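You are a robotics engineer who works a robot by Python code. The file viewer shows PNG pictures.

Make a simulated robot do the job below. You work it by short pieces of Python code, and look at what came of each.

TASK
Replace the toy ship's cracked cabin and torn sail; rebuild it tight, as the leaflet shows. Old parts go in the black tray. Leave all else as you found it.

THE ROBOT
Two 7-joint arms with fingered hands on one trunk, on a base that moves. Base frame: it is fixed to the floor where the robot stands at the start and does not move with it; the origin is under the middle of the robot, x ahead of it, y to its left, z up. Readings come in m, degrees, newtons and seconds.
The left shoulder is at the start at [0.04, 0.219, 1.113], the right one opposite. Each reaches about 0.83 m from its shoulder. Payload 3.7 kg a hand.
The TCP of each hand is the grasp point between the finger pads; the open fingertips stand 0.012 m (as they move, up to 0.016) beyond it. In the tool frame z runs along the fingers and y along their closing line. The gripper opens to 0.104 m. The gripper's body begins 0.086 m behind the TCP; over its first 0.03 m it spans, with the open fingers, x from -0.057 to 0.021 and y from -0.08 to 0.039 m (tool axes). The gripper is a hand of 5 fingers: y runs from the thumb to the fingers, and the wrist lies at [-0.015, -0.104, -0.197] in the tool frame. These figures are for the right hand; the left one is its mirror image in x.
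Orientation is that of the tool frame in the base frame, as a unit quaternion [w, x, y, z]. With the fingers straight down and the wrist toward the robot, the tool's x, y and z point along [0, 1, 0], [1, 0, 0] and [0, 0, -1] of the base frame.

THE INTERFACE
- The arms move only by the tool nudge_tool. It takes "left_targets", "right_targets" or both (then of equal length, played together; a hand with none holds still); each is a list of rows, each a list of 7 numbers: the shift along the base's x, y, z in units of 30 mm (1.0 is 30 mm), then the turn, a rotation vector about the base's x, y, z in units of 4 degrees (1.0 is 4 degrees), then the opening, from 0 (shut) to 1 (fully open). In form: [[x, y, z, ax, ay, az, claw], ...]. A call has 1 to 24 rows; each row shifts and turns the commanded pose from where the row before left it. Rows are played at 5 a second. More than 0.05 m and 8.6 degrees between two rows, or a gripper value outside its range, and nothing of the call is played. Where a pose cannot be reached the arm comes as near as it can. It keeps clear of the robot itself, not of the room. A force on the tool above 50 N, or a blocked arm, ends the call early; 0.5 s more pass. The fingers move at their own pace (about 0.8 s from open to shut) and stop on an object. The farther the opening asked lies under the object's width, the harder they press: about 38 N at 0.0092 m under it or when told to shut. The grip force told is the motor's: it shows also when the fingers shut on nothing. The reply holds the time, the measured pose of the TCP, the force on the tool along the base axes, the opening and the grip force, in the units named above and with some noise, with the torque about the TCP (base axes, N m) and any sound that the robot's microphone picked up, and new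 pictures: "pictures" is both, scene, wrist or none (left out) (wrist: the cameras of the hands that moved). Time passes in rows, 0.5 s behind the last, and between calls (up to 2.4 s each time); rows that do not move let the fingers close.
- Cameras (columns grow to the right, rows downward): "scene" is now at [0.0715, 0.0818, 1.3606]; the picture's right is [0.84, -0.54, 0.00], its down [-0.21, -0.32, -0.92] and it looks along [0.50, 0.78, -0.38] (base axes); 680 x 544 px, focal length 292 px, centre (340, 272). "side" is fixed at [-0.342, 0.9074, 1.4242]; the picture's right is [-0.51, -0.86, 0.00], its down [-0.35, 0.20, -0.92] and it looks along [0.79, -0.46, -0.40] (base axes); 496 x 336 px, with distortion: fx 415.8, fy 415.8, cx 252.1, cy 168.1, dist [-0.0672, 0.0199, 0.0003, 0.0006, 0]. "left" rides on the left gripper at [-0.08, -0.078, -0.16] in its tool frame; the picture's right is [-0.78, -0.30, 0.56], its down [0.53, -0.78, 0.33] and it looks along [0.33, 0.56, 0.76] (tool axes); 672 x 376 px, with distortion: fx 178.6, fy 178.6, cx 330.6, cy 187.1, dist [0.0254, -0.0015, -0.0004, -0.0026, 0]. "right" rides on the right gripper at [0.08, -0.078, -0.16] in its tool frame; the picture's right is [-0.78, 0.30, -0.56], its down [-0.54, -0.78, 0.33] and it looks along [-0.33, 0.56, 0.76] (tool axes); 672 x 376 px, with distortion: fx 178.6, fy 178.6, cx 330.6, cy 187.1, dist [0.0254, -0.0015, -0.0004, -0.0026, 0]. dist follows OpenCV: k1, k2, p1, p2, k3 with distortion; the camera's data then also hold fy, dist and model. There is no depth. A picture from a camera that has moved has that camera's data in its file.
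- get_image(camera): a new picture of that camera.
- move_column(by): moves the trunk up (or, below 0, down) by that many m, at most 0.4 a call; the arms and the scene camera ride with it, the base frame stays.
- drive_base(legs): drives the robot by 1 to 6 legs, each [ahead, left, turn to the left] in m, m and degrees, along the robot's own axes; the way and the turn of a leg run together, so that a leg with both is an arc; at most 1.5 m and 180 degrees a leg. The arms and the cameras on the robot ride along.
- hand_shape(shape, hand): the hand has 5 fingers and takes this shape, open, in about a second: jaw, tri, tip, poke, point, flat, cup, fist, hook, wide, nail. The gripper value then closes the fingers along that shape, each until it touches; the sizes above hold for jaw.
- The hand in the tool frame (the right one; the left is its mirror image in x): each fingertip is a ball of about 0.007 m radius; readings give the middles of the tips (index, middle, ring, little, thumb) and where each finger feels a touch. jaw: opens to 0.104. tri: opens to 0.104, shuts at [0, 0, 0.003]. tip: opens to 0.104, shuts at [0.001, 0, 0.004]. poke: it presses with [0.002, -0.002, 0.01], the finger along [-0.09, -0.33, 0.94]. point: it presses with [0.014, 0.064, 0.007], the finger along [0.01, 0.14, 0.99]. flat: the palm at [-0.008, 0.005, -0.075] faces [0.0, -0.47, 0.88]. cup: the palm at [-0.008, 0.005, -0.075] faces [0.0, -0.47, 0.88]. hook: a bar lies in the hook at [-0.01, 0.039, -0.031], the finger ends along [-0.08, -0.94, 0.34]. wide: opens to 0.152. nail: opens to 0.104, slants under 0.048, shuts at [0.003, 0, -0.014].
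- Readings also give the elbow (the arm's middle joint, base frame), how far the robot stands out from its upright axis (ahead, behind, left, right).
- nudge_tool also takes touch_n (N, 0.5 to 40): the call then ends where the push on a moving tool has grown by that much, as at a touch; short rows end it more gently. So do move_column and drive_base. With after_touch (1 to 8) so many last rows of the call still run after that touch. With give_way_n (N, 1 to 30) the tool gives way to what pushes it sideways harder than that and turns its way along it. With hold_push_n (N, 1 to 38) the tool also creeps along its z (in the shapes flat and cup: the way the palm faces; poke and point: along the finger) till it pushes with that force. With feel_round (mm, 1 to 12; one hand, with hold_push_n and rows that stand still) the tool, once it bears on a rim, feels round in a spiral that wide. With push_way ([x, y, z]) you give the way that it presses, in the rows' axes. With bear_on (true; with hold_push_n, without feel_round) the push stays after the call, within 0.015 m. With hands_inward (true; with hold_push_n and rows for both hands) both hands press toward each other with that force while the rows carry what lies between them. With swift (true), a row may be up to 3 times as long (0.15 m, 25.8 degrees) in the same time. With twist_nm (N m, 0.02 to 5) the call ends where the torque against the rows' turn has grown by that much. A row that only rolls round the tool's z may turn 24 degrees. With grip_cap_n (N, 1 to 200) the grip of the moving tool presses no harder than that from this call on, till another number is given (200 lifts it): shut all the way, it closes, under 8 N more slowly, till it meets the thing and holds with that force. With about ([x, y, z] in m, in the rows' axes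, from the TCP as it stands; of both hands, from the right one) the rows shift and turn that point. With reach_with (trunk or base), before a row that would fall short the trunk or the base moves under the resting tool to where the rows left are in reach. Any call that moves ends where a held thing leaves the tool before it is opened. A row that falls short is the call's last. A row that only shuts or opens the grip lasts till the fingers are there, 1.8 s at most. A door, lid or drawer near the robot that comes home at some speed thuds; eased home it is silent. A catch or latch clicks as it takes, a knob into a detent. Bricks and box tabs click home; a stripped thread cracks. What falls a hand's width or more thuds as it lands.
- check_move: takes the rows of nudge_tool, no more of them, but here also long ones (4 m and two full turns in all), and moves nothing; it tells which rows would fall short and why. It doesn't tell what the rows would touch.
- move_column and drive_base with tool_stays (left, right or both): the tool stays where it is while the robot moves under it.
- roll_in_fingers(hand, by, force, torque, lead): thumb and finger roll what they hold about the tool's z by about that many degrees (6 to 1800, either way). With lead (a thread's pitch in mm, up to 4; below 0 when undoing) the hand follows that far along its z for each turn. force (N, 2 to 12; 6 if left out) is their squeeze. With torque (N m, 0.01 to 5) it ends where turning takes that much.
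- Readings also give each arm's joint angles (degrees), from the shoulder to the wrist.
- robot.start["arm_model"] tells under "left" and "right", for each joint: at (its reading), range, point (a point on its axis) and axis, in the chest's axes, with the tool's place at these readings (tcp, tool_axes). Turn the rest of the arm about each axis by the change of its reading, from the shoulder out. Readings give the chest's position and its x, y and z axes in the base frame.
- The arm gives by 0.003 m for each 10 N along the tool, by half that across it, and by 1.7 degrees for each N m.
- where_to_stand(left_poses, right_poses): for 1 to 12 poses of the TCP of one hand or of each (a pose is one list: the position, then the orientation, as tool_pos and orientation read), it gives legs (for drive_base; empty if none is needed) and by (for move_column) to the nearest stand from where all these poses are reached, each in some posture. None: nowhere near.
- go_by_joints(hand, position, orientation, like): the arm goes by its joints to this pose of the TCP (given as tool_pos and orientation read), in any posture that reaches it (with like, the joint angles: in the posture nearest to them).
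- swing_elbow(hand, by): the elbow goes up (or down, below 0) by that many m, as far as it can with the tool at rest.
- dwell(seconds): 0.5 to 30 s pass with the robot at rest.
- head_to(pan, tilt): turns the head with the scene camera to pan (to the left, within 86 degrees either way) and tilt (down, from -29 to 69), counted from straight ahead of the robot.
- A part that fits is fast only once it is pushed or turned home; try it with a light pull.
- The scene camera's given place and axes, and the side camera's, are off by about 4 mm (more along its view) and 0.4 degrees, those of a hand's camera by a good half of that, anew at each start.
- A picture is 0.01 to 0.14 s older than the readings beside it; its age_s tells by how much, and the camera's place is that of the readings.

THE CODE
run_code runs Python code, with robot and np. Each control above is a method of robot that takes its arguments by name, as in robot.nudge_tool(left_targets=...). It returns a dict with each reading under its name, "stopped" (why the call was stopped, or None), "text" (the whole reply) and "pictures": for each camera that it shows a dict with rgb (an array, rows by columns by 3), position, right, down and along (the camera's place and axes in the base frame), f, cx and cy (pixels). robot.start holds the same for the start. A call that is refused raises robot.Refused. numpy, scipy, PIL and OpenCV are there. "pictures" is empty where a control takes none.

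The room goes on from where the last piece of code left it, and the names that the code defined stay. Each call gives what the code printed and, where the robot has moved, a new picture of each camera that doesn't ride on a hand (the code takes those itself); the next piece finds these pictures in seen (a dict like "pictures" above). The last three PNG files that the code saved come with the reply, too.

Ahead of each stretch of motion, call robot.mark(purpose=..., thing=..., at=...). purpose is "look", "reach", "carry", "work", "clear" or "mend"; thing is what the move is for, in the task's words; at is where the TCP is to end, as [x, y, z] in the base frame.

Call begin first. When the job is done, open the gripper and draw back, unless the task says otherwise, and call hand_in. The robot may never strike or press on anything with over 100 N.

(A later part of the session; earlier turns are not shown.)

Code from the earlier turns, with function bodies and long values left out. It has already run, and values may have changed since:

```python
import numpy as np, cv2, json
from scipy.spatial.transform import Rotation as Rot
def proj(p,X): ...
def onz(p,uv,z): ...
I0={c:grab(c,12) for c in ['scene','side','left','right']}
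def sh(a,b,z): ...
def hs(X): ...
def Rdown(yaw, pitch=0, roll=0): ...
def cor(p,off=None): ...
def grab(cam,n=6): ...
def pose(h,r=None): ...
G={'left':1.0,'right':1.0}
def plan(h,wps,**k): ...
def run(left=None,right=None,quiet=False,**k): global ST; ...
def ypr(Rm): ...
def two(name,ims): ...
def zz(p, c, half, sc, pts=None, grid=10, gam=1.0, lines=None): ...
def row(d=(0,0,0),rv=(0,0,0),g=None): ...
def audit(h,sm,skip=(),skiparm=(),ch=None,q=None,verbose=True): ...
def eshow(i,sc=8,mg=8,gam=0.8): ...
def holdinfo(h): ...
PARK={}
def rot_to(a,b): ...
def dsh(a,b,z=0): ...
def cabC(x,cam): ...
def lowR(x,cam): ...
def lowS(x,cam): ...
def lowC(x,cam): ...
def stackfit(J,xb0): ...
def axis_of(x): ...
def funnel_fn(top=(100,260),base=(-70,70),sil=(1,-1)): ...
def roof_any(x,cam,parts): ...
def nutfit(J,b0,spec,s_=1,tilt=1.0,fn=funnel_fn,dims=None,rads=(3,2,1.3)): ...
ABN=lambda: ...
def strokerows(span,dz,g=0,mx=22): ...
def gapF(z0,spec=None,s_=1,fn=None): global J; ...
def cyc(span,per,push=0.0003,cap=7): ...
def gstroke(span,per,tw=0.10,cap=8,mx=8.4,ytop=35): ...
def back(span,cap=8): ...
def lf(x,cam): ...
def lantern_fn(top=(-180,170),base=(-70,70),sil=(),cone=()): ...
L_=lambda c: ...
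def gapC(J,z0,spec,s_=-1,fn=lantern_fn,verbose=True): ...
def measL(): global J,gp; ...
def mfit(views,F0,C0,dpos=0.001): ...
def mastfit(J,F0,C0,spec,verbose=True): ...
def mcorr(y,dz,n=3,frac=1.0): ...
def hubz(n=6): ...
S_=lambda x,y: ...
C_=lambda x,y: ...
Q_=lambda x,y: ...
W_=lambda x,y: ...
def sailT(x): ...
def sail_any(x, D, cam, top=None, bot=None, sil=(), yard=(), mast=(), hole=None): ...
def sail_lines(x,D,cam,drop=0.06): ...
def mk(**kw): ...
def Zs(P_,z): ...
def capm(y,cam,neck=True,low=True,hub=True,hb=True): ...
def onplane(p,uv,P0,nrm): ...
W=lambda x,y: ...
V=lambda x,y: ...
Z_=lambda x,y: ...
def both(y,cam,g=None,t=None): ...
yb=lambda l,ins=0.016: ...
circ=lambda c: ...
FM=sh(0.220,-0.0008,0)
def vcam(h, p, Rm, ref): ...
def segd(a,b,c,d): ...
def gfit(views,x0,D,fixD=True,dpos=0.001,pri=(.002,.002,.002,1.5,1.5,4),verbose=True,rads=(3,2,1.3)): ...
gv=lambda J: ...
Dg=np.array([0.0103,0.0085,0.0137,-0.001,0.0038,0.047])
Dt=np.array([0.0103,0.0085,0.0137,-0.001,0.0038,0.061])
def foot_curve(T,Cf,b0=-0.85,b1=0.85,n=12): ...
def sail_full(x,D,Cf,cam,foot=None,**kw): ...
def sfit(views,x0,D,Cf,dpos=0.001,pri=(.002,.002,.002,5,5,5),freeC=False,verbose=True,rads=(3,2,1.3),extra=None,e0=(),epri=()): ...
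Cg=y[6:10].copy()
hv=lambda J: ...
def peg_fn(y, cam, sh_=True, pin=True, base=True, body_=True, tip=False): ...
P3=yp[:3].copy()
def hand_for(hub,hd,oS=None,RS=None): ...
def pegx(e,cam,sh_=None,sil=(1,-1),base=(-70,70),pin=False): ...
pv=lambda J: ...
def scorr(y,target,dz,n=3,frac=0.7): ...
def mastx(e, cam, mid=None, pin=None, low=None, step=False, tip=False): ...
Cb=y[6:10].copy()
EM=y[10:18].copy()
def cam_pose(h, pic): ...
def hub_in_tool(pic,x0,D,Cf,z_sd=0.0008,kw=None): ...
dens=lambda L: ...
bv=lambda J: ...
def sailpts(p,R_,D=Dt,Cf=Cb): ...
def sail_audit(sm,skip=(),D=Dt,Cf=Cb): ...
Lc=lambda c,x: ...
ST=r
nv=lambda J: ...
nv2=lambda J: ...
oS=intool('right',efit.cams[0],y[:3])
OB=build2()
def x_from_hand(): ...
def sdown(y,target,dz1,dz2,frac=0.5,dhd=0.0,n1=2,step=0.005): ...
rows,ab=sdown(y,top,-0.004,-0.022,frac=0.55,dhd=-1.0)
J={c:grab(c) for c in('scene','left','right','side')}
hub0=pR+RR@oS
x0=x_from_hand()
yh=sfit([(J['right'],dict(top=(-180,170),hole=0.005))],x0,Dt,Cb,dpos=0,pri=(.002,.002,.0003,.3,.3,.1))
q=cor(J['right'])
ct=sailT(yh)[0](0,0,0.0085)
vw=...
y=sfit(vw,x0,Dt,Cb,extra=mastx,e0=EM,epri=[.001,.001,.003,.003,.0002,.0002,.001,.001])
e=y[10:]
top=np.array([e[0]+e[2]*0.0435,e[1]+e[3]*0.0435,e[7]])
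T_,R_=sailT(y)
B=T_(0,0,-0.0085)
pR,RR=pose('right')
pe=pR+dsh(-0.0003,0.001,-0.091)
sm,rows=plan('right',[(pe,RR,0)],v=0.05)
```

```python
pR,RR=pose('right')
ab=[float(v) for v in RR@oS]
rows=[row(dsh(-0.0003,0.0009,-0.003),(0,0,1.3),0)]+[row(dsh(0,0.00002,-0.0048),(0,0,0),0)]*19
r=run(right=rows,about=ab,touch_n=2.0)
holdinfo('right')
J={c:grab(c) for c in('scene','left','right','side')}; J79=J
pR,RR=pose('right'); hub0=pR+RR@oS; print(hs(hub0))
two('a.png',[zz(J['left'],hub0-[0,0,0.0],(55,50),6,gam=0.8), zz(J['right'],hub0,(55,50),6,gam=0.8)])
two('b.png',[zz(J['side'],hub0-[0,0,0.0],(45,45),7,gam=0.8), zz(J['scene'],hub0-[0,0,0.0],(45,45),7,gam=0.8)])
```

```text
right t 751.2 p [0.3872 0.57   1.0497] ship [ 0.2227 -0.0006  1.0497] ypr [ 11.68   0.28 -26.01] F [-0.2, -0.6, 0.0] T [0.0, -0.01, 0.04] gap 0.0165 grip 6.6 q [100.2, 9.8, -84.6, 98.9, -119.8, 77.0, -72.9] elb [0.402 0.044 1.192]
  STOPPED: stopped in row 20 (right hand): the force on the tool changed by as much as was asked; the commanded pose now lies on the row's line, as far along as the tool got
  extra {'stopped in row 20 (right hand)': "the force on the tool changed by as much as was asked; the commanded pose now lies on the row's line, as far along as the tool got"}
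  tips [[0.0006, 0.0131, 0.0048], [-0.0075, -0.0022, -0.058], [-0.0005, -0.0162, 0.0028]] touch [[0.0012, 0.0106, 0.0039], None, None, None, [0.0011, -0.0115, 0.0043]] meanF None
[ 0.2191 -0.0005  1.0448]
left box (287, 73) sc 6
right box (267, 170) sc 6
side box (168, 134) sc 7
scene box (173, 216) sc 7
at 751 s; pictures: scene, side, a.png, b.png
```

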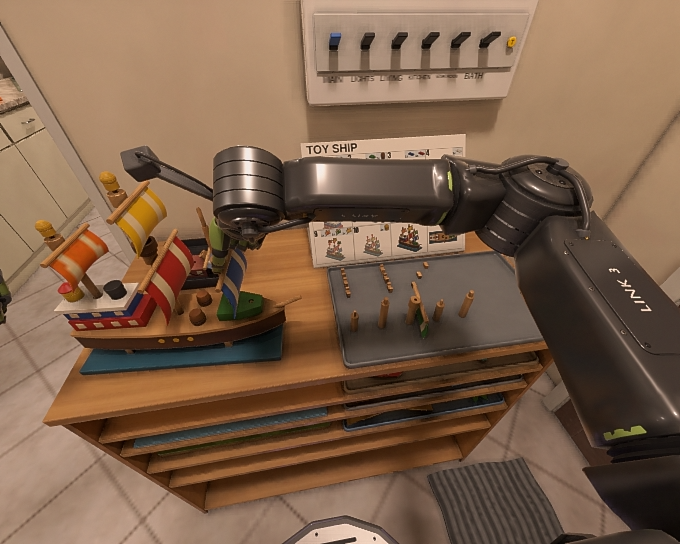

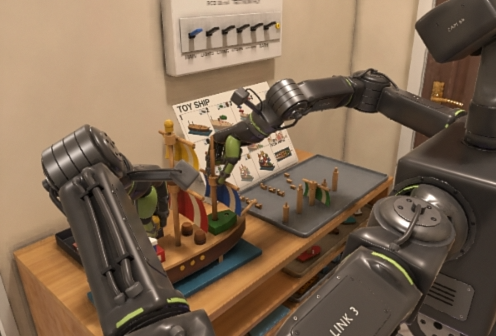

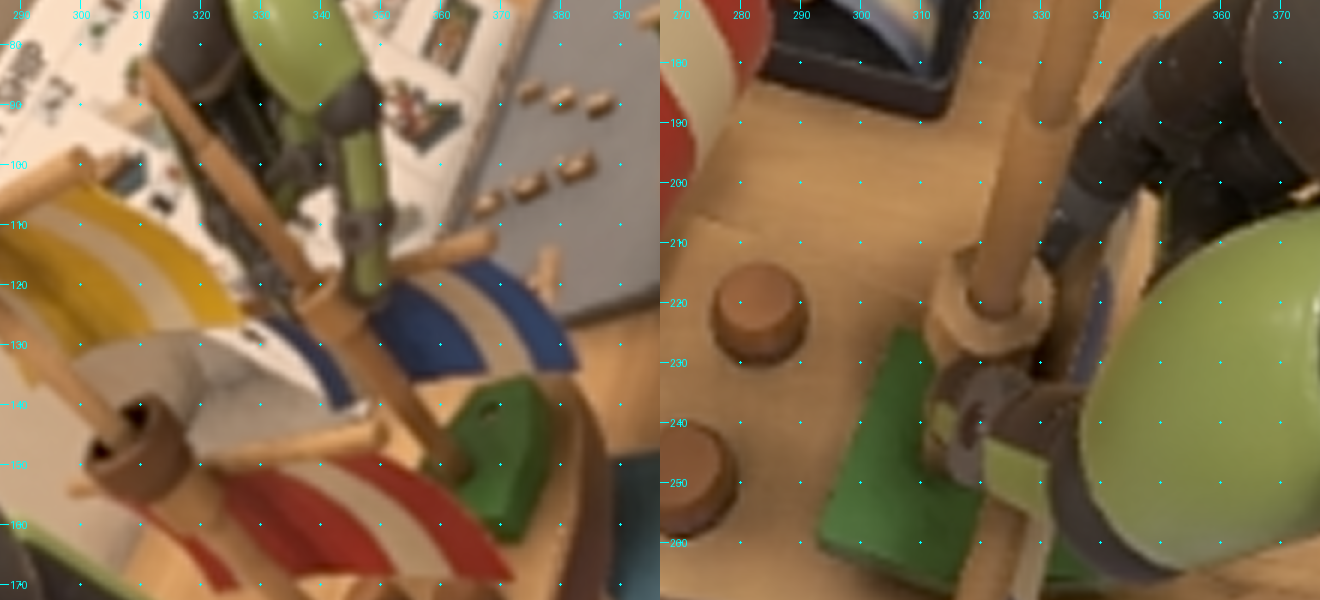

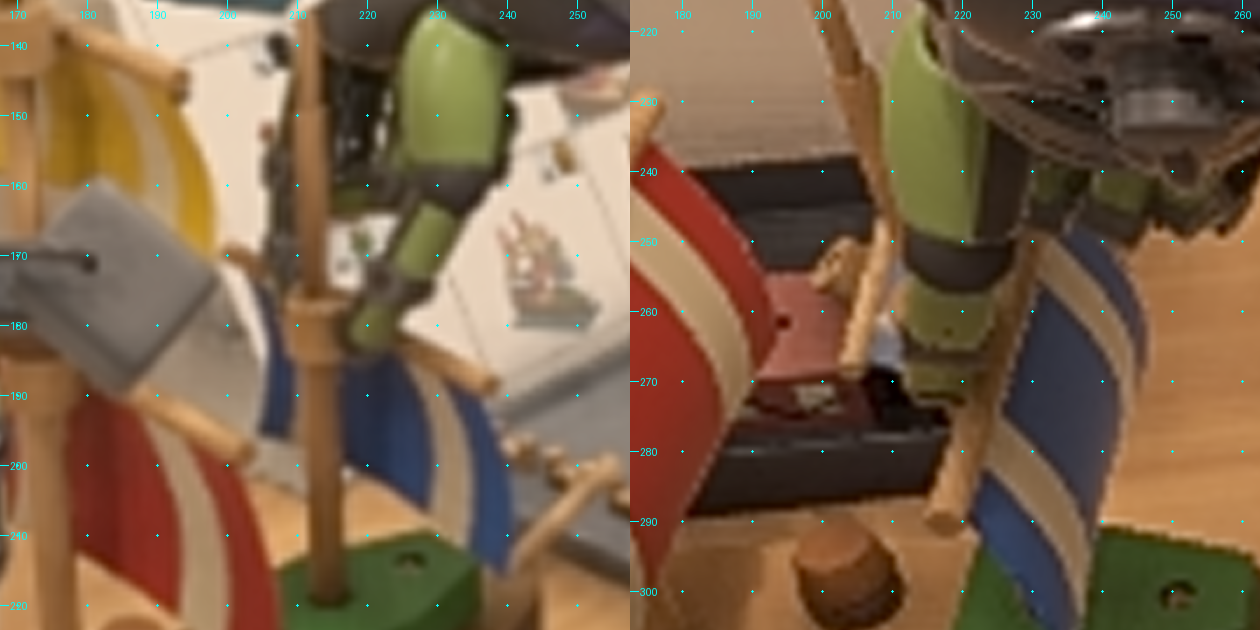

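```python
x0=x_from_hand()
vw=[(J['right'],dict(top=(-120,110),yard=[(-0.058,-0.04,1),(-0.058,-0.04,-1)])),
 (J['scene'],dict(yard=[(-0.058,-0.02,1),(-0.058,-0.03,-1)])),
 (J['left'],dict(bot=(-70,50),yard=[(-0.058,-0.028,1),(-0.058,-0.028,-1)],foot=(-0.85,-0.4,6),ex=dict(mid=(1.065,1.11),low=(0.985,1.025)))),
 (J['side'],dict(bot=(-70,20),top=(-80,20),yard=[(-0.058,-0.03,1),(-0.058,-0.03,-1)],foot=(-0.85,-0.1,8),ex=dict(mid=(1.065,1.11),low=(0.97,1.025))))]
y=sfit(vw,x0,Dt,Cb,extra=mastx,e0=EM,epri=[.001,.001,.003,.003,.0002,.0002,.001,.001])
e=y[10:]; print(hs(np.r_[e[0]+e[2]*(-0.055),e[1]+e[3]*(-0.055),1.045])*1000,e)
two('a.png',[eshow(0),eshow(1)]); two('b.png',[eshow(2),eshow(3)])
# comparison with start
c=sh(0.22,0,1.03)
print([k for k in I0])
two('c.png',[zz(I0['side'],c,(45,45),7,gam=0.8),zz(J['side'],c,(45,45),7,gam=0.8)])
print(PARK)
```

```text
fit: ['right 23/26 med 0.13', 'scene 12/14 med 0.11', 'left 44/58 med 0.20', 'side 55/72 med 0.19']
hub [ 218.6   -1.4 1045.8] lean a,b -0.4 -1.8 hd 12.5 sd [0.8 0.5 0.7] [0.3 0.4 0.2] C [ 19.3 -68.8  60.5   7.5]
[ 218.9775   -0.678  1045.    ] [ 0.3862  0.5734  0.     -0.0025  0.0046  0.003   1.1166  1.1435]
['scene', 'side', 'left', 'right']
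side box (168, 141) sc 7
side box (168, 141) sc 7
{'lantern': (array([0.2156, 0.8137, 0.8668]), array([[-0.4384,  0.8988,  0.    ],
       [ 0.8988,  0.4384,  0.    ],
       [ 0.    ,  0.    , -1.    ]])), 'funnel': (array([0.2229, 0.779 , 0.8705]), array([[-0.371 ,  0.9272,  0.0521],
       [ 0.9182,  0.3746, -0.129 ],
       [-0.1392,  0.    , -0.9903]])), 'roof': (array([0.3262, 0.4252, 0.8618]), array([[-0.4226,  0.9063,  0.    ],
       [ 0.9063,  0.4226,  0.    ],
       [ 0.    ,  0.    , -1.    ]])), 'blue': (array([0.3285, 0.4265, 0.8755]), array([[-0.4226,  0.9063,  0.    ],
       [ 0.9063,  0.4226,  0.    ],
       [ 0.    ,  0.    , -1.    ]])), 'green': (array([0.4662, 0.2378, 0.9176]), array([[-0.291 ,  0.9535, -0.0779],
       [ 0.9158,  0.3012,  0.2657],
       [ 0.2768,  0.006 , -0.9609]]))}
at 751 s; pictures: a.png, b.png, c.png
```

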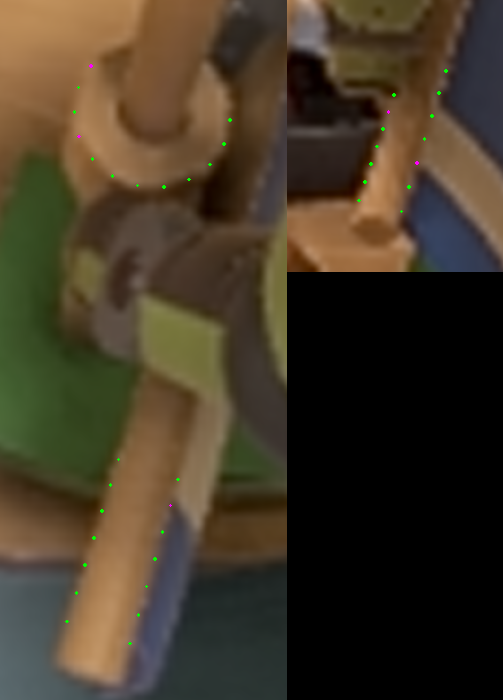

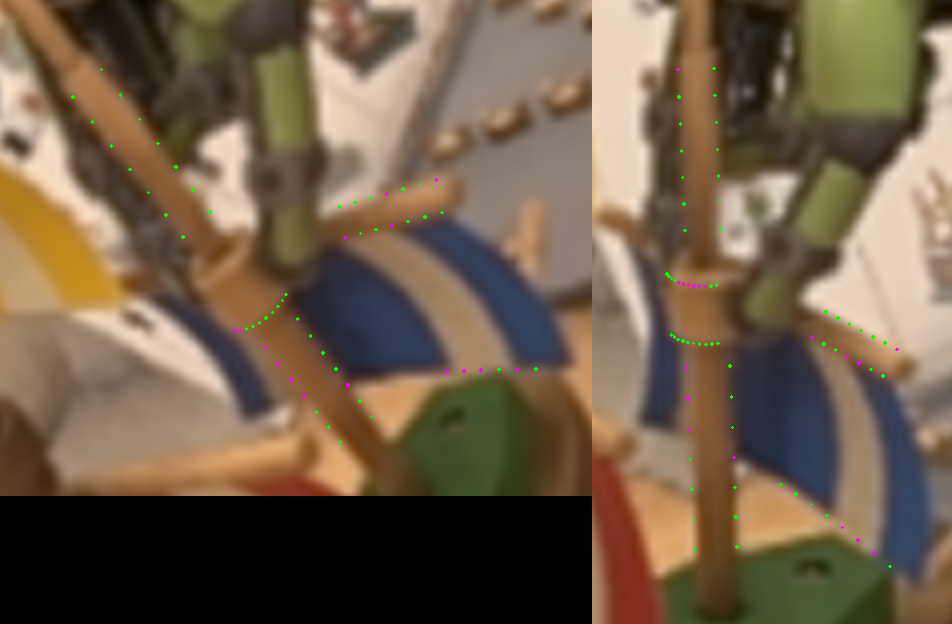

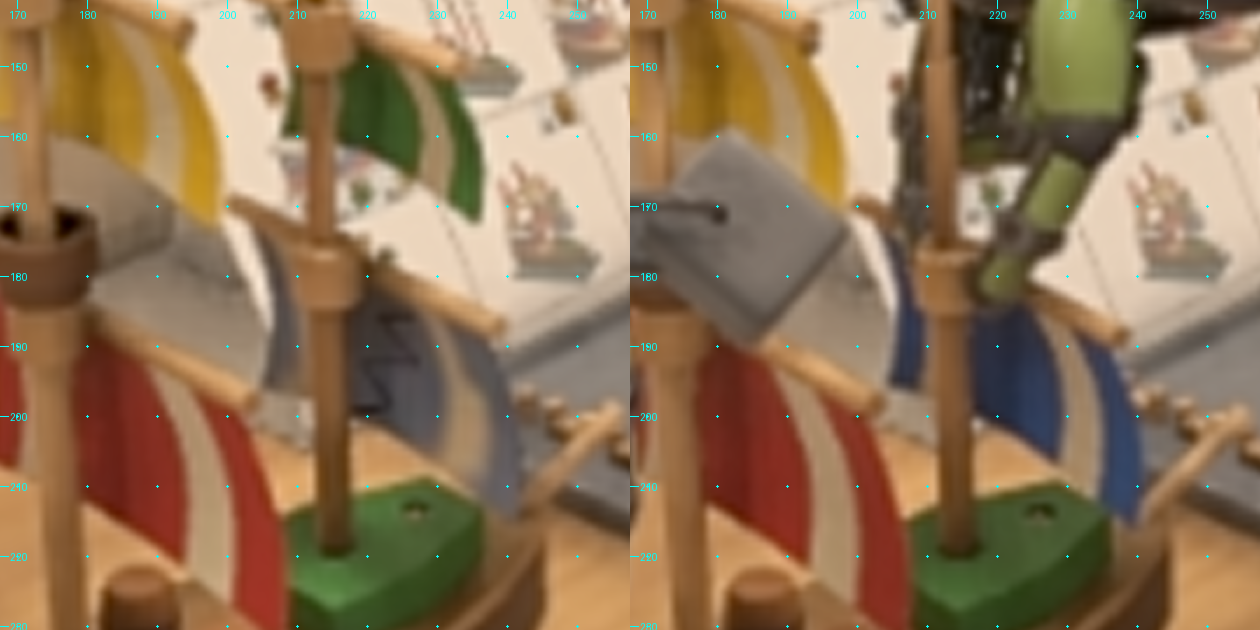

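```python
# add the blue sail to the obstacles
yb=y[:6].copy(); T_,R_=sailT(yb)
pts=[np.r_[T_(0.0137,b,-0.001),0.0038] for b in np.linspace(-0.061,0.061,25)]
pts+=[np.r_[T_(0.0137+0.006*k/6+0.012*np.sin(np.pi*k/7),b,-0.001-0.068*k/6),0.003] for b in np.linspace(-0.058,0.058,13) for k in range(1,7)]
OB['bluesail']=np.array(pts)
hubG=P3+[0,0,0.0085]
xg=np.r_[hubG,0,0,11.0]
vwg=pv(J)[1:]
yg=sfit(vwg,xg,Dg,Cg,extra=pegx,e0=P3,epri=[.001,.001,.001]); print(yg[10:],P3)
two('a.png',[eshow(0),eshow(1)])
pR,RR=pose('right')
Rg=Rdown(12.5,0,-20); og=np.array([0.0008,0.0003,0.0042]); pg=hubG-Rg@og
pre=pg-Rg[:,2]*0.03+[0,0,0.008]
w1=pR-RR[:,2]*0.028+[0,0,0.004]
w2=w1+dsh(0.06,0,0.02)
w3=pg+dsh(-0.04,0,0.12)
G0=G['right']; G['right']=0.33
sm,rows=plan('right',[(w1,RR,0.33,0.08),(w2,RR,0.33),(w3,Rg,0.33),(pre,Rg,0.33,0.12)],v=0.2)
G['right']=G0
audit('right',sm,skip=('foremast','bluesail')); audit('right',sm[:12],skip=[k for k in OB if k!='bluesail']); audit('right',sm[2:],skip=[k for k in OB if k!='foremast'])
for p_,R__,g_ in sm: print(np.round(hs(p_),3),np.round(ypr(R__)))
```

```text
fit: ['scene 68/88 med 0.18', 'side 38/54 med 0.13']
hub [565.1  -1.1 916. ] lean a,b 6.1 2.0 hd 9.2 sd [0.9 0.6 0.8] [0.3 0.9 0.6] C [ 20.1 -52.8  46.4   7.9]
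[0.4649 0.2386 0.9053] [0.4661 0.2386 0.9063]
right 6 rows; hand (0.024, 'middle', 'pgreen', 5) arm (0.121, 'fore2', 'foremast', 0) ikerr 0.0000 q [  87   72  -86  124 -115   57 -109] margin [67 33 61 19 46 36 63] elbow [ 0.21 -0.22  1.13]
right 6 rows; hand (-0.003, 'middle', 'bluesail', 0) arm (0.121, 'fore2', 'foremast', 0) ikerr 0.0000 q [  87   72  -86  124 -115   57 -109] margin [67 33 61 19 46 36 63] elbow [ 0.21 -0.22  1.13]
right 4 rows; hand (0.182, 'index', 'foremast', 0) arm (0.181, 'fore2', 'peg5', 3) ikerr 0.0000 q [  88   72  -87  124 -115   57 -109] margin [69 67 60 19 49 39 63] elbow [ 0.21 -0.22  1.13]
[ 0.227 -0.001  1.061] [ 12.   0. -26.]
[ 0.275 -0.001  1.091] [ 12.   0. -26.]
[ 0.42  -0.003  1.066] [ 12.   0. -23.]
[ 0.539 -0.004  1.017] [ 12.  -0. -20.]
[ 0.566 -0.005  0.97 ] [ 12.  -0. -20.]
[ 0.576 -0.005  0.955] [ 12.  -0. -20.]
at 751 s; pictures: a.png
```

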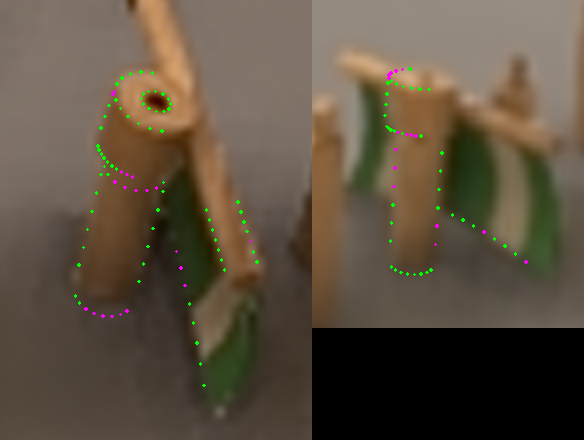

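```python
G0=G['right']; G['right']=0.33
sm,rows=plan('right',[(w1,RR,0.33,0.014),(w2,RR,0.33,0.03),(w3,Rg,0.33),(pre,Rg,0.33,0.028)],v=0.04,blend=0.03)
G['right']=G0
audit('right',sm,skip=('foremast','bluesail')); audit('right',sm[2:],skip=[k for k in OB if k!='bluesail']); audit('right',sm[2:],skip=[k for k in OB if k!='foremast'])
for p_,R__,g_ in sm: print(np.round(hs(p_),3),np.round(ypr(R__)))
print(robot.check_move(right_targets=rows)['text'][:400])
```

```text
right 17 rows; hand (0.024, 'middle', 'pgreen', 16) arm (0.115, 'fore2', 'foremast', 0) ikerr 0.0000 q [  86   72  -85  124 -115   58 -109] margin [66 33 62 19 44 36 63] elbow [ 0.21 -0.22  1.13]
right 15 rows; hand (0.009, 'middle', 'bluesail', 0) arm (0.13, 'fore2', 'foremast', 0) ikerr 0.0000 q [  86   72  -85  124 -115   58 -109] margin [66 34 62 19 47 36 63] elbow [ 0.21 -0.22  1.13]
right 15 rows; hand (0.011, 'index', 'foremast', 0) arm (0.13, 'fore2', 'foremast', 0) ikerr 0.0000 q [  86   72  -85  124 -115   58 -109] margin [66 34 62 19 47 36 63] elbow [ 0.21 -0.22  1.13]
[ 0.224 -0.001  1.052] [ 12.   0. -26.]
[ 0.227 -0.001  1.059] [ 12.   0. -26.]
[ 0.232 -0.001  1.072] [ 12.   0. -26.]
[ 0.247 -0.001  1.082] [ 12.   0. -26.]
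[ 0.273 -0.001  1.092] [ 12.   0. -26.]
[ 0.302 -0.001  1.096] [ 12.   0. -26.]
[ 0.338 -0.002  1.088] [ 12.   0. -25.]
[ 0.375 -0.002  1.078] [ 12.   0. -24.]
[ 0.412 -0.003  1.068] [ 12.   0. -23.]
[ 0.448 -0.003  1.059] [ 12.   0. -22.]
[ 0.485 -0.004  1.049] [ 12.   0. -21.]
[ 0.519 -0.004  1.038] [ 12.   0. -20.]
[ 0.538 -0.004  1.018] [ 12.  -0. -20.]
[ 0.551 -0.004  0.996] [ 12.  -0. -20.]
[ 0.565 -0.005  0.973] [ 12.  -0. -20.]
[ 0.573 -0.005  0.959] [ 12.  -0. -20.]
[ 0.576 -0.005  0.955] [ 12.  -0. -20.]
every row is in reach
right fingertips at the last pose, as now bent (base frame): [[0.48, 0.232, 0.951], [0.471, 0.199, 1.006], [0.473, 0.181, 1.007], [0.474, 0.168, 1.007], [0.451, 0.224, 0.951]]
at 751 s; pictures: scene, side
```

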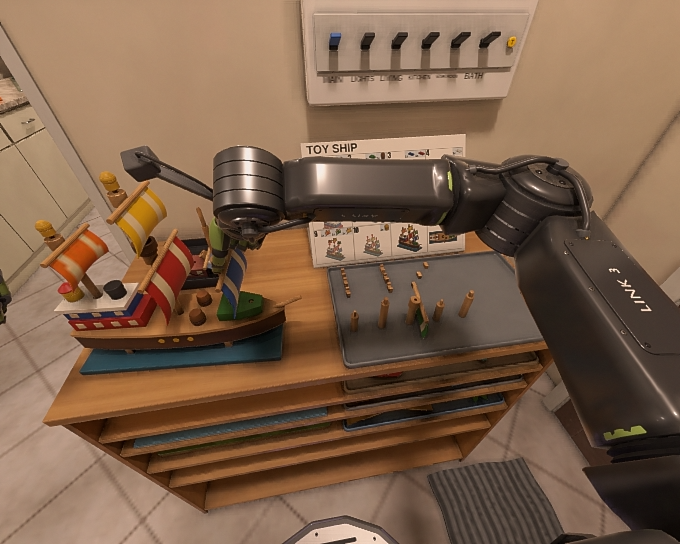

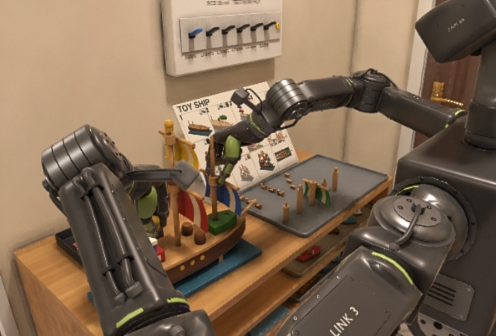

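```python
pR,RR=pose('right')
w1=pR+dsh(0.002,0,0.03); w2=w1+dsh(0.07,0,0.025)
robot.mark(purpose='clear',thing='new blue sail',at=[float(v) for v in w2])
r=run(right=[row(g=0.33)])
sm,rows=plan('right',[(w1,RR,0.33,0.014),(w2,RR,0.33,0.03),(w3,Rg,0.33),(pre,Rg,0.33,0.028)],v=0.04,blend=0.03)
ok=audit('right',sm,skip=('foremast','bluesail'))
print(ST['right_touch'], ST['right_finger_gap'])
if ok and ST['right_finger_gap']>0.03:
    robot.mark(purpose='reach',thing='green sail',at=[float(v) for v in pg])
    r=run(right=rows)
J={c:grab(c) for c in('scene','left','right','side')}; J80=J
two('a.png',[zz(J['right'],hubG,(70,55),5,gam=0.8),zz(J['left'],sh(0.22,0,1.07),(55,55),5,gam=0.8)])
two('b.png',[zz(J['side'],hubG,(40,40),7,gam=0.8), zz(J['scene'],hubG,(45,45),7,gam=0.8)])
```

```text
right t 752.5 p [0.3872 0.5692 1.0498] ship [ 0.2234 -0.0007  1.0498] ypr [ 11.68   0.28 -26.01] F [0.8, 0.4, 0.4] T [0.0, 0.03, 0.0] gap 0.0352 grip 0.1 q [100.1, 9.9, -84.6, 98.9, -119.8, 76.9, -73.0] elb [0.402 0.04  1.189]
right 17 rows; hand (0.024, 'middle', 'pgreen', 16) arm (0.115, 'fore2', 'foremast', 0) ikerr 0.0000 q [  86   72  -85  124 -115   58 -109] margin [66 32 62 19 44 35 63] elbow [ 0.21 -0.22  1.13]
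Traceback (most recent call last):
  File "code286", line 7, in <module>
    print(ST['right_touch'], ST['right_finger_gap'])
          ~~^^^^^^^^^^^^^^^
KeyError: 'right_touch'
at 752 s; pictures: scene, side
```

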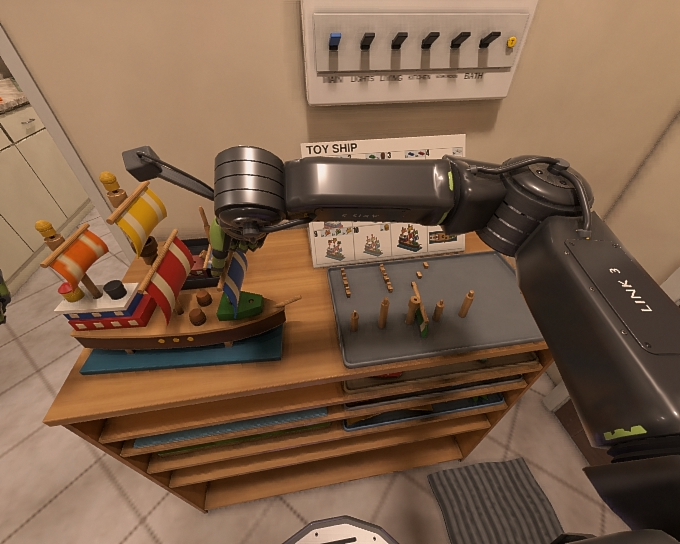

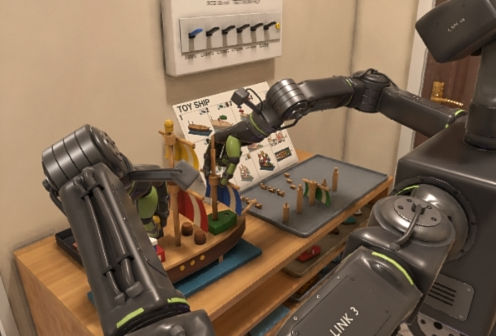

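```python
if ok and ST['right_finger_gap']>0.03:
    robot.mark(purpose='reach',thing='green sail',at=[float(v) for v in pg])
    r=run(right=rows)
J={c:grab(c) for c in('scene','left','right','side')}; J80=J
two('a.png',[zz(J['right'],hubG,(70,55),5,gam=0.8),zz(J['left'],sh(0.22,0,1.07),(55,55),5,gam=0.8)])
two('b.png',[zz(J['side'],hubG,(40,40),7,gam=0.8), zz(J['scene'],hubG,(45,45),7,gam=0.8)])
```

```text
right t 757.0 p [0.4676 0.2287 0.9548] ship [ 0.5733 -0.0049  0.9548] ypr [ 12.41   0.21 -19.96] F [-0.2, 0.2, -0.1] T [0.03, -0.02, 0.01] gap 0.0352 grip 0.1 q [86.2, 71.7, -85.0, 124.5, -115.4, 57.8, -108.9] elb [ 0.207 -0.216  1.127]
right box (240, 173) sc 5
left box (279, 60) sc 5
side box (272, 145) sc 7
scene box (366, 258) sc 7
at 757 s; pictures: scene, side, a.png, b.png
```

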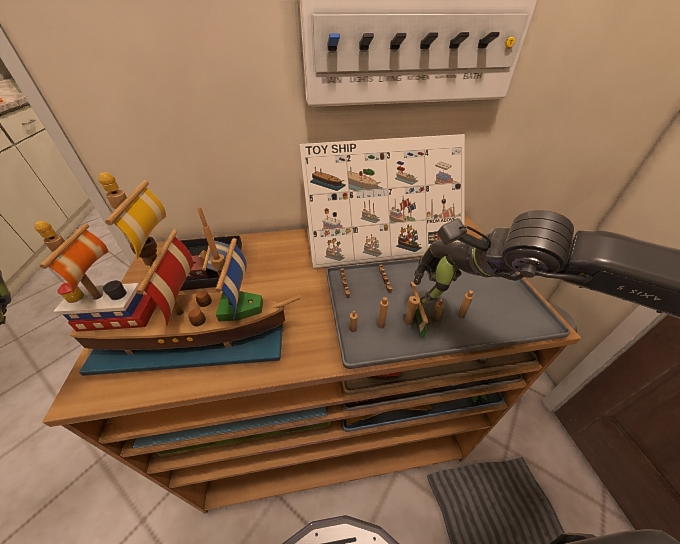

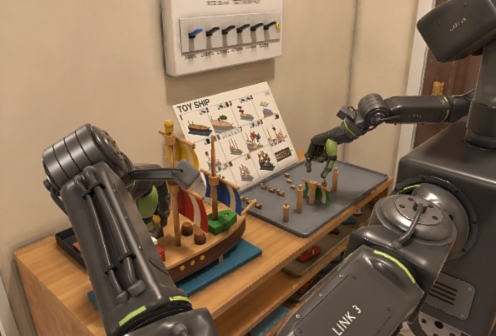

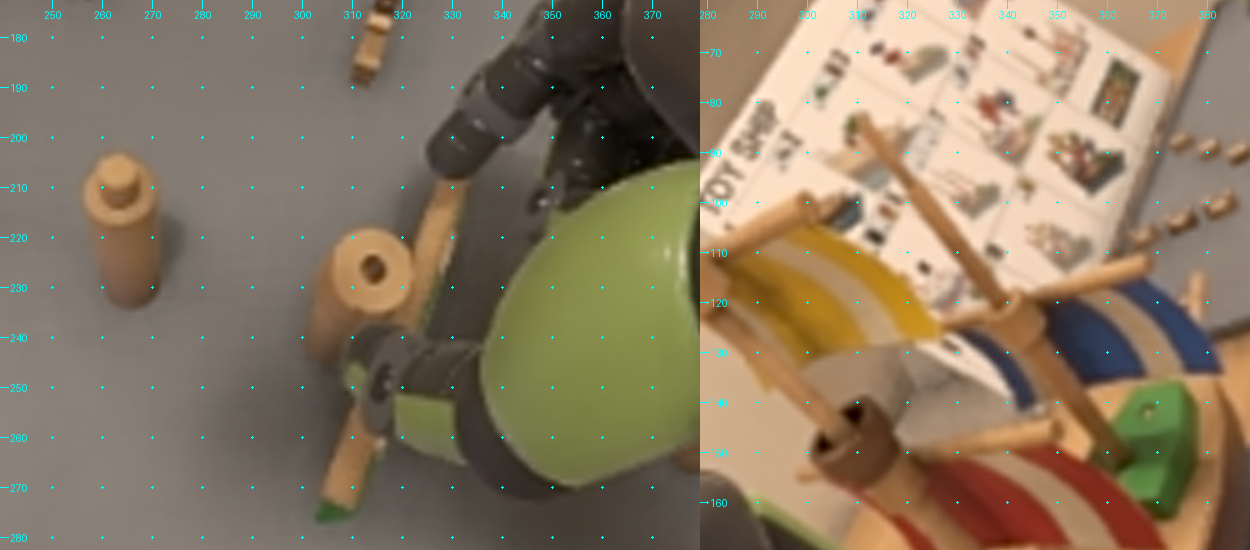

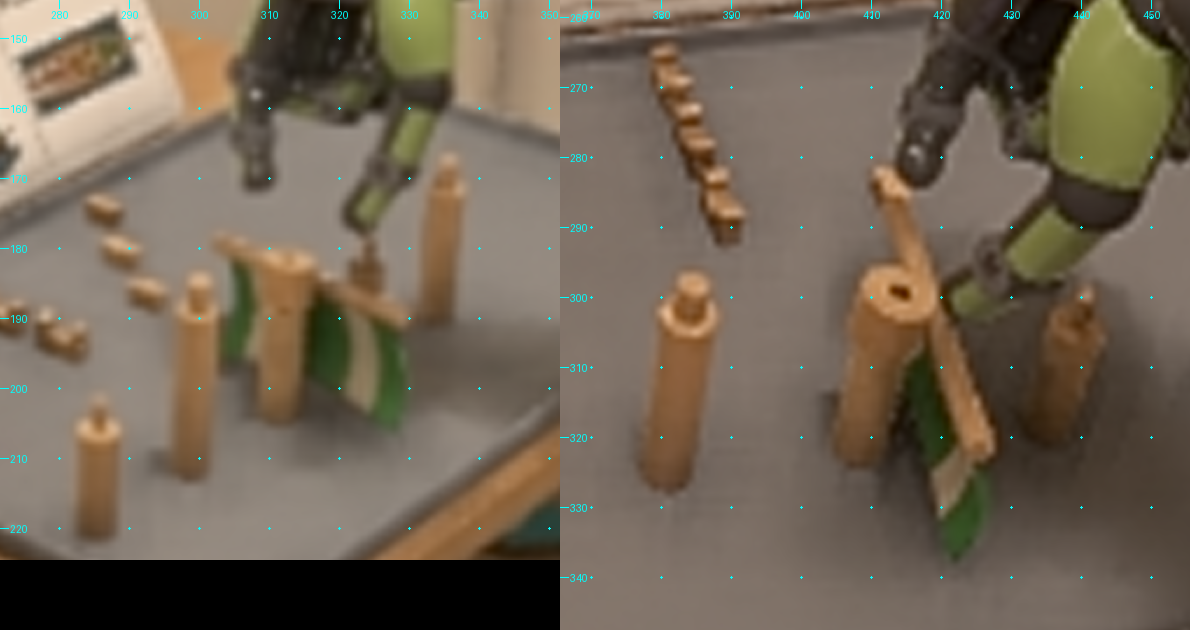

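```python
vwg=pv(J)
vwg[0]=(J['right'],dict(top=(-180,170),hole=0.0033,yard=[(0.012,0.036,1),(0.012,0.03,-1),(-0.044,-0.032,1),(-0.044,-0.032,-1)],ex=dict(sil=(-1,),base=(-85,-20))))
vwg[1]=(J['scene'],dict(top=(-170,30),hole=0.0033,bot=(-70,10),sil=(-1,),yard=[(-0.044,-0.025,1),(-0.044,-0.025,-1),(0.015,0.04,1),(0.015,0.04,-1)],foot=(-0.85,0.0,8),ex=dict(base=None)))
xg=np.r_[hubG,0,0,11.0]
yg=sfit(vwg,xg,Dg,Cg,extra=pegx,e0=P3,epri=[.001,.001,.001]); print(yg[10:],P3)
yg=sfit(vwg,yg[:6],Dg,Cg,extra=pegx,e0=P3,epri=[.001,.001,.001]); print(yg[10:],P3)
two('a.png',[eshow(0),eshow(1),eshow(2)])
it_,yy=hub_in_tool(J['right'],yg[:6],Dg,Cg,kw=dict(top=(-180,170),hole=0.0033)); print('in tool',it_*1000,hs(yy[:3])*1000)
pR,RR=pose('right'); print(hs(pR+RR@it_)*1000)
print(ST['right_fingertips'])
```

```text
fit: ['right 59/66 med 0.12', 'scene 81/86 med 0.16', 'side 39/54 med 0.21']
hub [564.2  -3.2 915.9] lean a,b 6.6 1.2 hd 11.2 sd [0.7 0.5 0.7] [0.3 0.6 0.2] C [ 20.1 -52.8  46.4   7.9]
[0.4667 0.2379 0.9051] [0.4661 0.2386 0.9063]
fit: ['right 59/66 med 0.12', 'scene 81/86 med 0.16', 'side 40/54 med 0.21']
hub [564.2  -3.2 916. ] lean a,b 6.7 1.3 hd 11.2 sd [0.7 0.5 0.7] [0.3 0.6 0.2] C [ 20.1 -52.8  46.4   7.9]
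[0.4668 0.2378 0.9051] [0.4661 0.2386 0.9063]
in tool [-5.6379  1.0036 40.3615] [564.7996  -3.5333 915.5085]
[564.826   -3.5503 914.9424]
[[0.0002, 0.0241, 0.0038], [-0.0074, -0.0022, -0.0471], [-0.0243, -0.0069, -0.055], [-0.0362, -0.0088, -0.0614], [-0.0005, -0.0259, 0.0027]]
at 757 s; pictures: a.png
```

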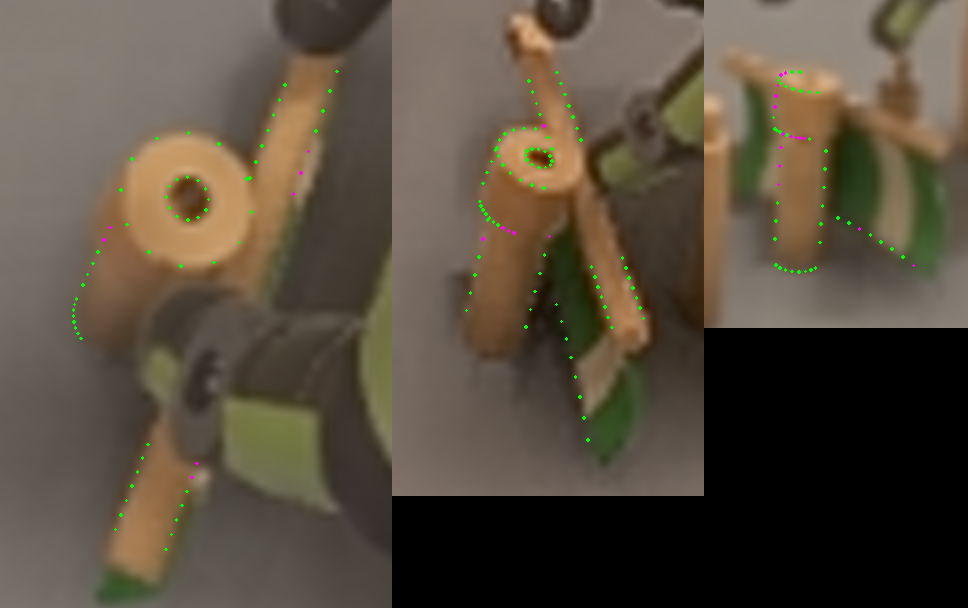

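```python
hubG2=sh(0.5646,-0.0035,0.9153)
Rg=Rdown(11.5,0,-23); og=np.array([0.001,0.0,0.0042]); pg=hubG2-Rg@og
sm,rows=plan('right',[(pg+dsh(0.001,0,0.018),Rg,0.33,0.012),(pg,Rg,0.33,0.007)],v=0.012,blend=0.005,ease=1.5)
ok=audit('right',sm,skip=('pgreen','pegs'))
for p_,R__,g_ in sm: print(np.round(hs(p_),4),np.round(ypr(R__)))
if ok: r=run(right=rows,touch_n=2.5)
J={c:grab(c) for c in('scene','right','side')}; J81=J
holdinfo('right')
it_,yy=hub_in_tool(J['right'],yg[:6],Dg,Cg,kw=dict(top=(-180,170),hole=0.0033)); print('in tool',it_*1000,hs(yy[:3])*1000)
two('a.png',[zz(J['right'],hubG,(50,50),6,gam=0.8),eshow(0)])
two('b.png',[zz(J['side'],hubG,(35,35),8,gam=0.8), zz(J['scene'],hubG,(35,35),8,gam=0.8)])
```

```text
right 6 rows; hand (0.042, 'little', 'peg5', 4) arm (0.148, 'fore2', 'peg5', 5) ikerr 0.0000 q [  81   71  -87  124 -122   51 -104] margin [84 75 60 20 42 58 64] elbow [ 0.21 -0.22  1.11]
[ 0.5723 -0.0047  0.9514] [ 12.   0. -21.]
[ 0.5694 -0.0039  0.9412] [ 12.   0. -22.]
[ 0.568  -0.0036  0.9332] [ 12.  -0. -23.]
[ 0.5676 -0.0036  0.927 ] [ 12.  -0. -23.]
[ 0.5673 -0.0036  0.9208] [ 12.  -0. -23.]
[ 0.5672 -0.0036  0.9188] [ 12.  -0. -23.]
right t 759.1 p [0.4673 0.234  0.9178] ship [ 0.5681 -0.0039  0.9178] ypr [ 11.51   0.02 -22.95] F [0.9, 0.8, 0.3] T [0.02, 0.0, -0.01] gap 0.0353 grip 0.0 q [80.2, 71.8, -86.8, 123.9, -122.1, 51.2, -104.4] elb [ 0.207 -0.213  1.115]
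  tips [[0.0002, 0.0241, 0.0038], [-0.0074, -0.0022, -0.0471], [-0.0005, -0.0259, 0.0027]] touch None meanF None
in tool [ 2.2775 -0.5136  3.0691] [564.0511  -3.8791 915.4129]
right box (271, 170) sc 6
side box (277, 150) sc 8
scene box (376, 268) sc 8
at 759 s; pictures: scene, side, a.png, b.png
```

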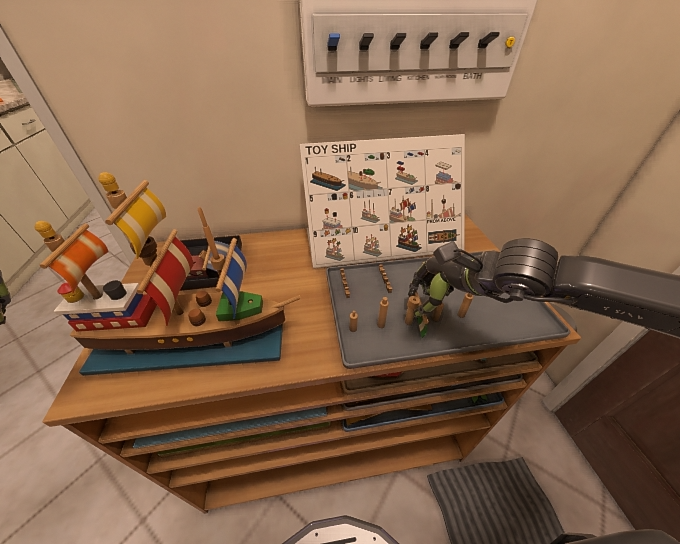

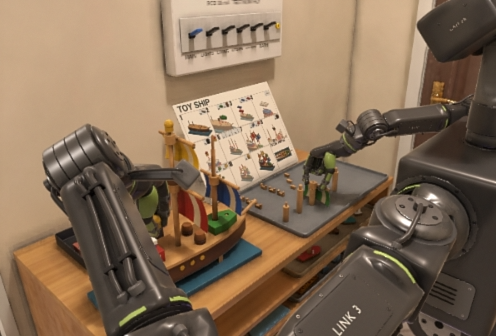

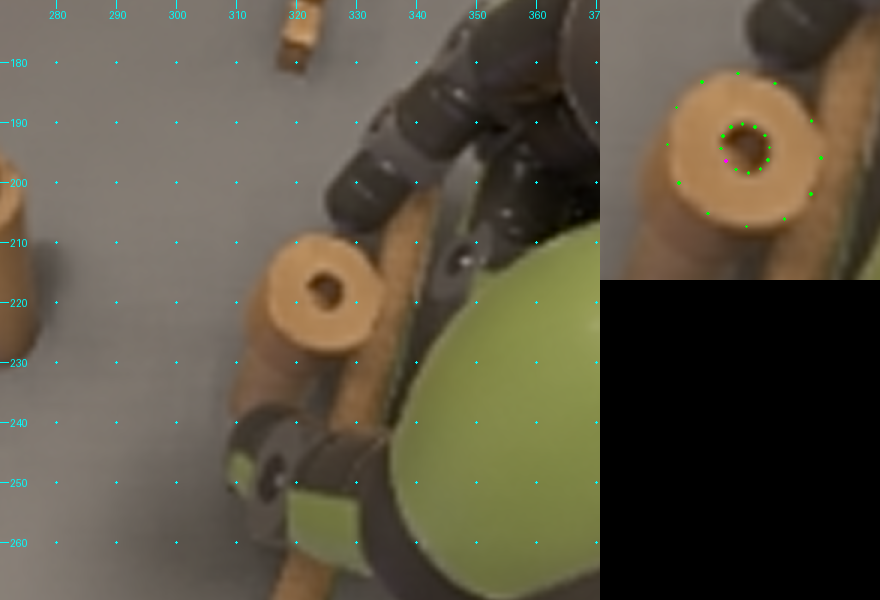

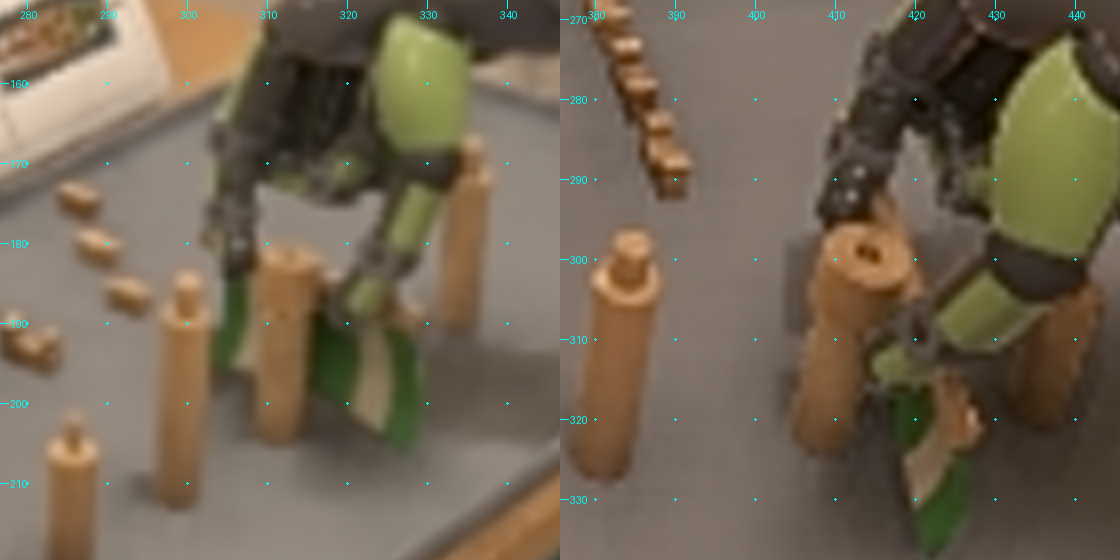

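```python
pR,RR=pose('right')
d=RR@np.array([0.0013,-0.0002,-0.0009])
r=run(right=[row(d,(0,0,0),0.30),row(g=0)],grip_cap_n=12)
holdinfo('right')
J={c:grab(c) for c in('scene','right','side')}; J82=J
vwg=[(J['right'],dict(top=(-180,170),hole=0.0033,yard=[(-0.044,-0.036,1),(-0.044,-0.036,-1)],ex=dict(sil=(-1,),base=(-85,-20)))),
(J['scene'],dict(top=(-170,0),hole=0.0033,bot=(-70,-10),sil=(-1,),foot=(-0.85,0.0,8),ex=dict(base=None))),
(J['side'],dict(top=(-170,30),bot=(-70,20),sil=(-1,),foot=(-0.85,-0.1,8),ex=dict()))]
yg2=sfit(vwg,yg[:6],Dg,Cg,extra=pegx,e0=P3,epri=[.001,.001,.001])
two('c.png',[eshow(0),eshow(1),eshow(2)])
it_,yy=hub_in_tool(J['right'],yg2[:6],Dg,Cg,kw=dict(top=(-180,170),hole=0.0033)); print('in tool',it_*1000,hs(yy[:3])*1000)
two('a.png',[zz(J['right'],hubG,(50,50),6,gam=0.8)])
two('b.png',[zz(J['side'],hubG,(35,35),8,gam=0.8), zz(J['scene'],hubG,(35,35),8,gam=0.8)])
```

```text
right t 759.9 p [0.4679 0.2345 0.9194] ship [ 0.5677 -0.0032  0.9194] ypr [ 11.51   0.02 -22.95] F [0.1, 0.3, -0.2] T [0.02, 0.02, 0.03] gap 0.0223 grip 0.0 q [80.4, 71.7, -86.6, 124.0, -121.9, 51.5, -104.3] elb [ 0.204 -0.215  1.114]
  tips [[-0.0002, 0.0187, 0.0039], [-0.0089, -0.0033, -0.0467], [-0.0002, -0.0186, 0.0039]] touch None meanF None
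fit: ['right 41/52 med 0.20', 'scene 47/58 med 0.13', 'side 41/54 med 0.17']
hub [564.6  -2.5 915.9] lean a,b 5.1 1.7 hd 12.3 sd [0.7 0.5 0.7] [0.3 0.8 0.2] C [ 20.1 -52.8  46.4   7.9]
in tool [0.7471 0.423  4.4286] [564.7872  -2.8437 915.5481]
right box (271, 171) sc 6
side box (277, 150) sc 8
scene box (376, 268) sc 8
at 760 s; pictures: scene, side, c.png, a.png, b.png
```

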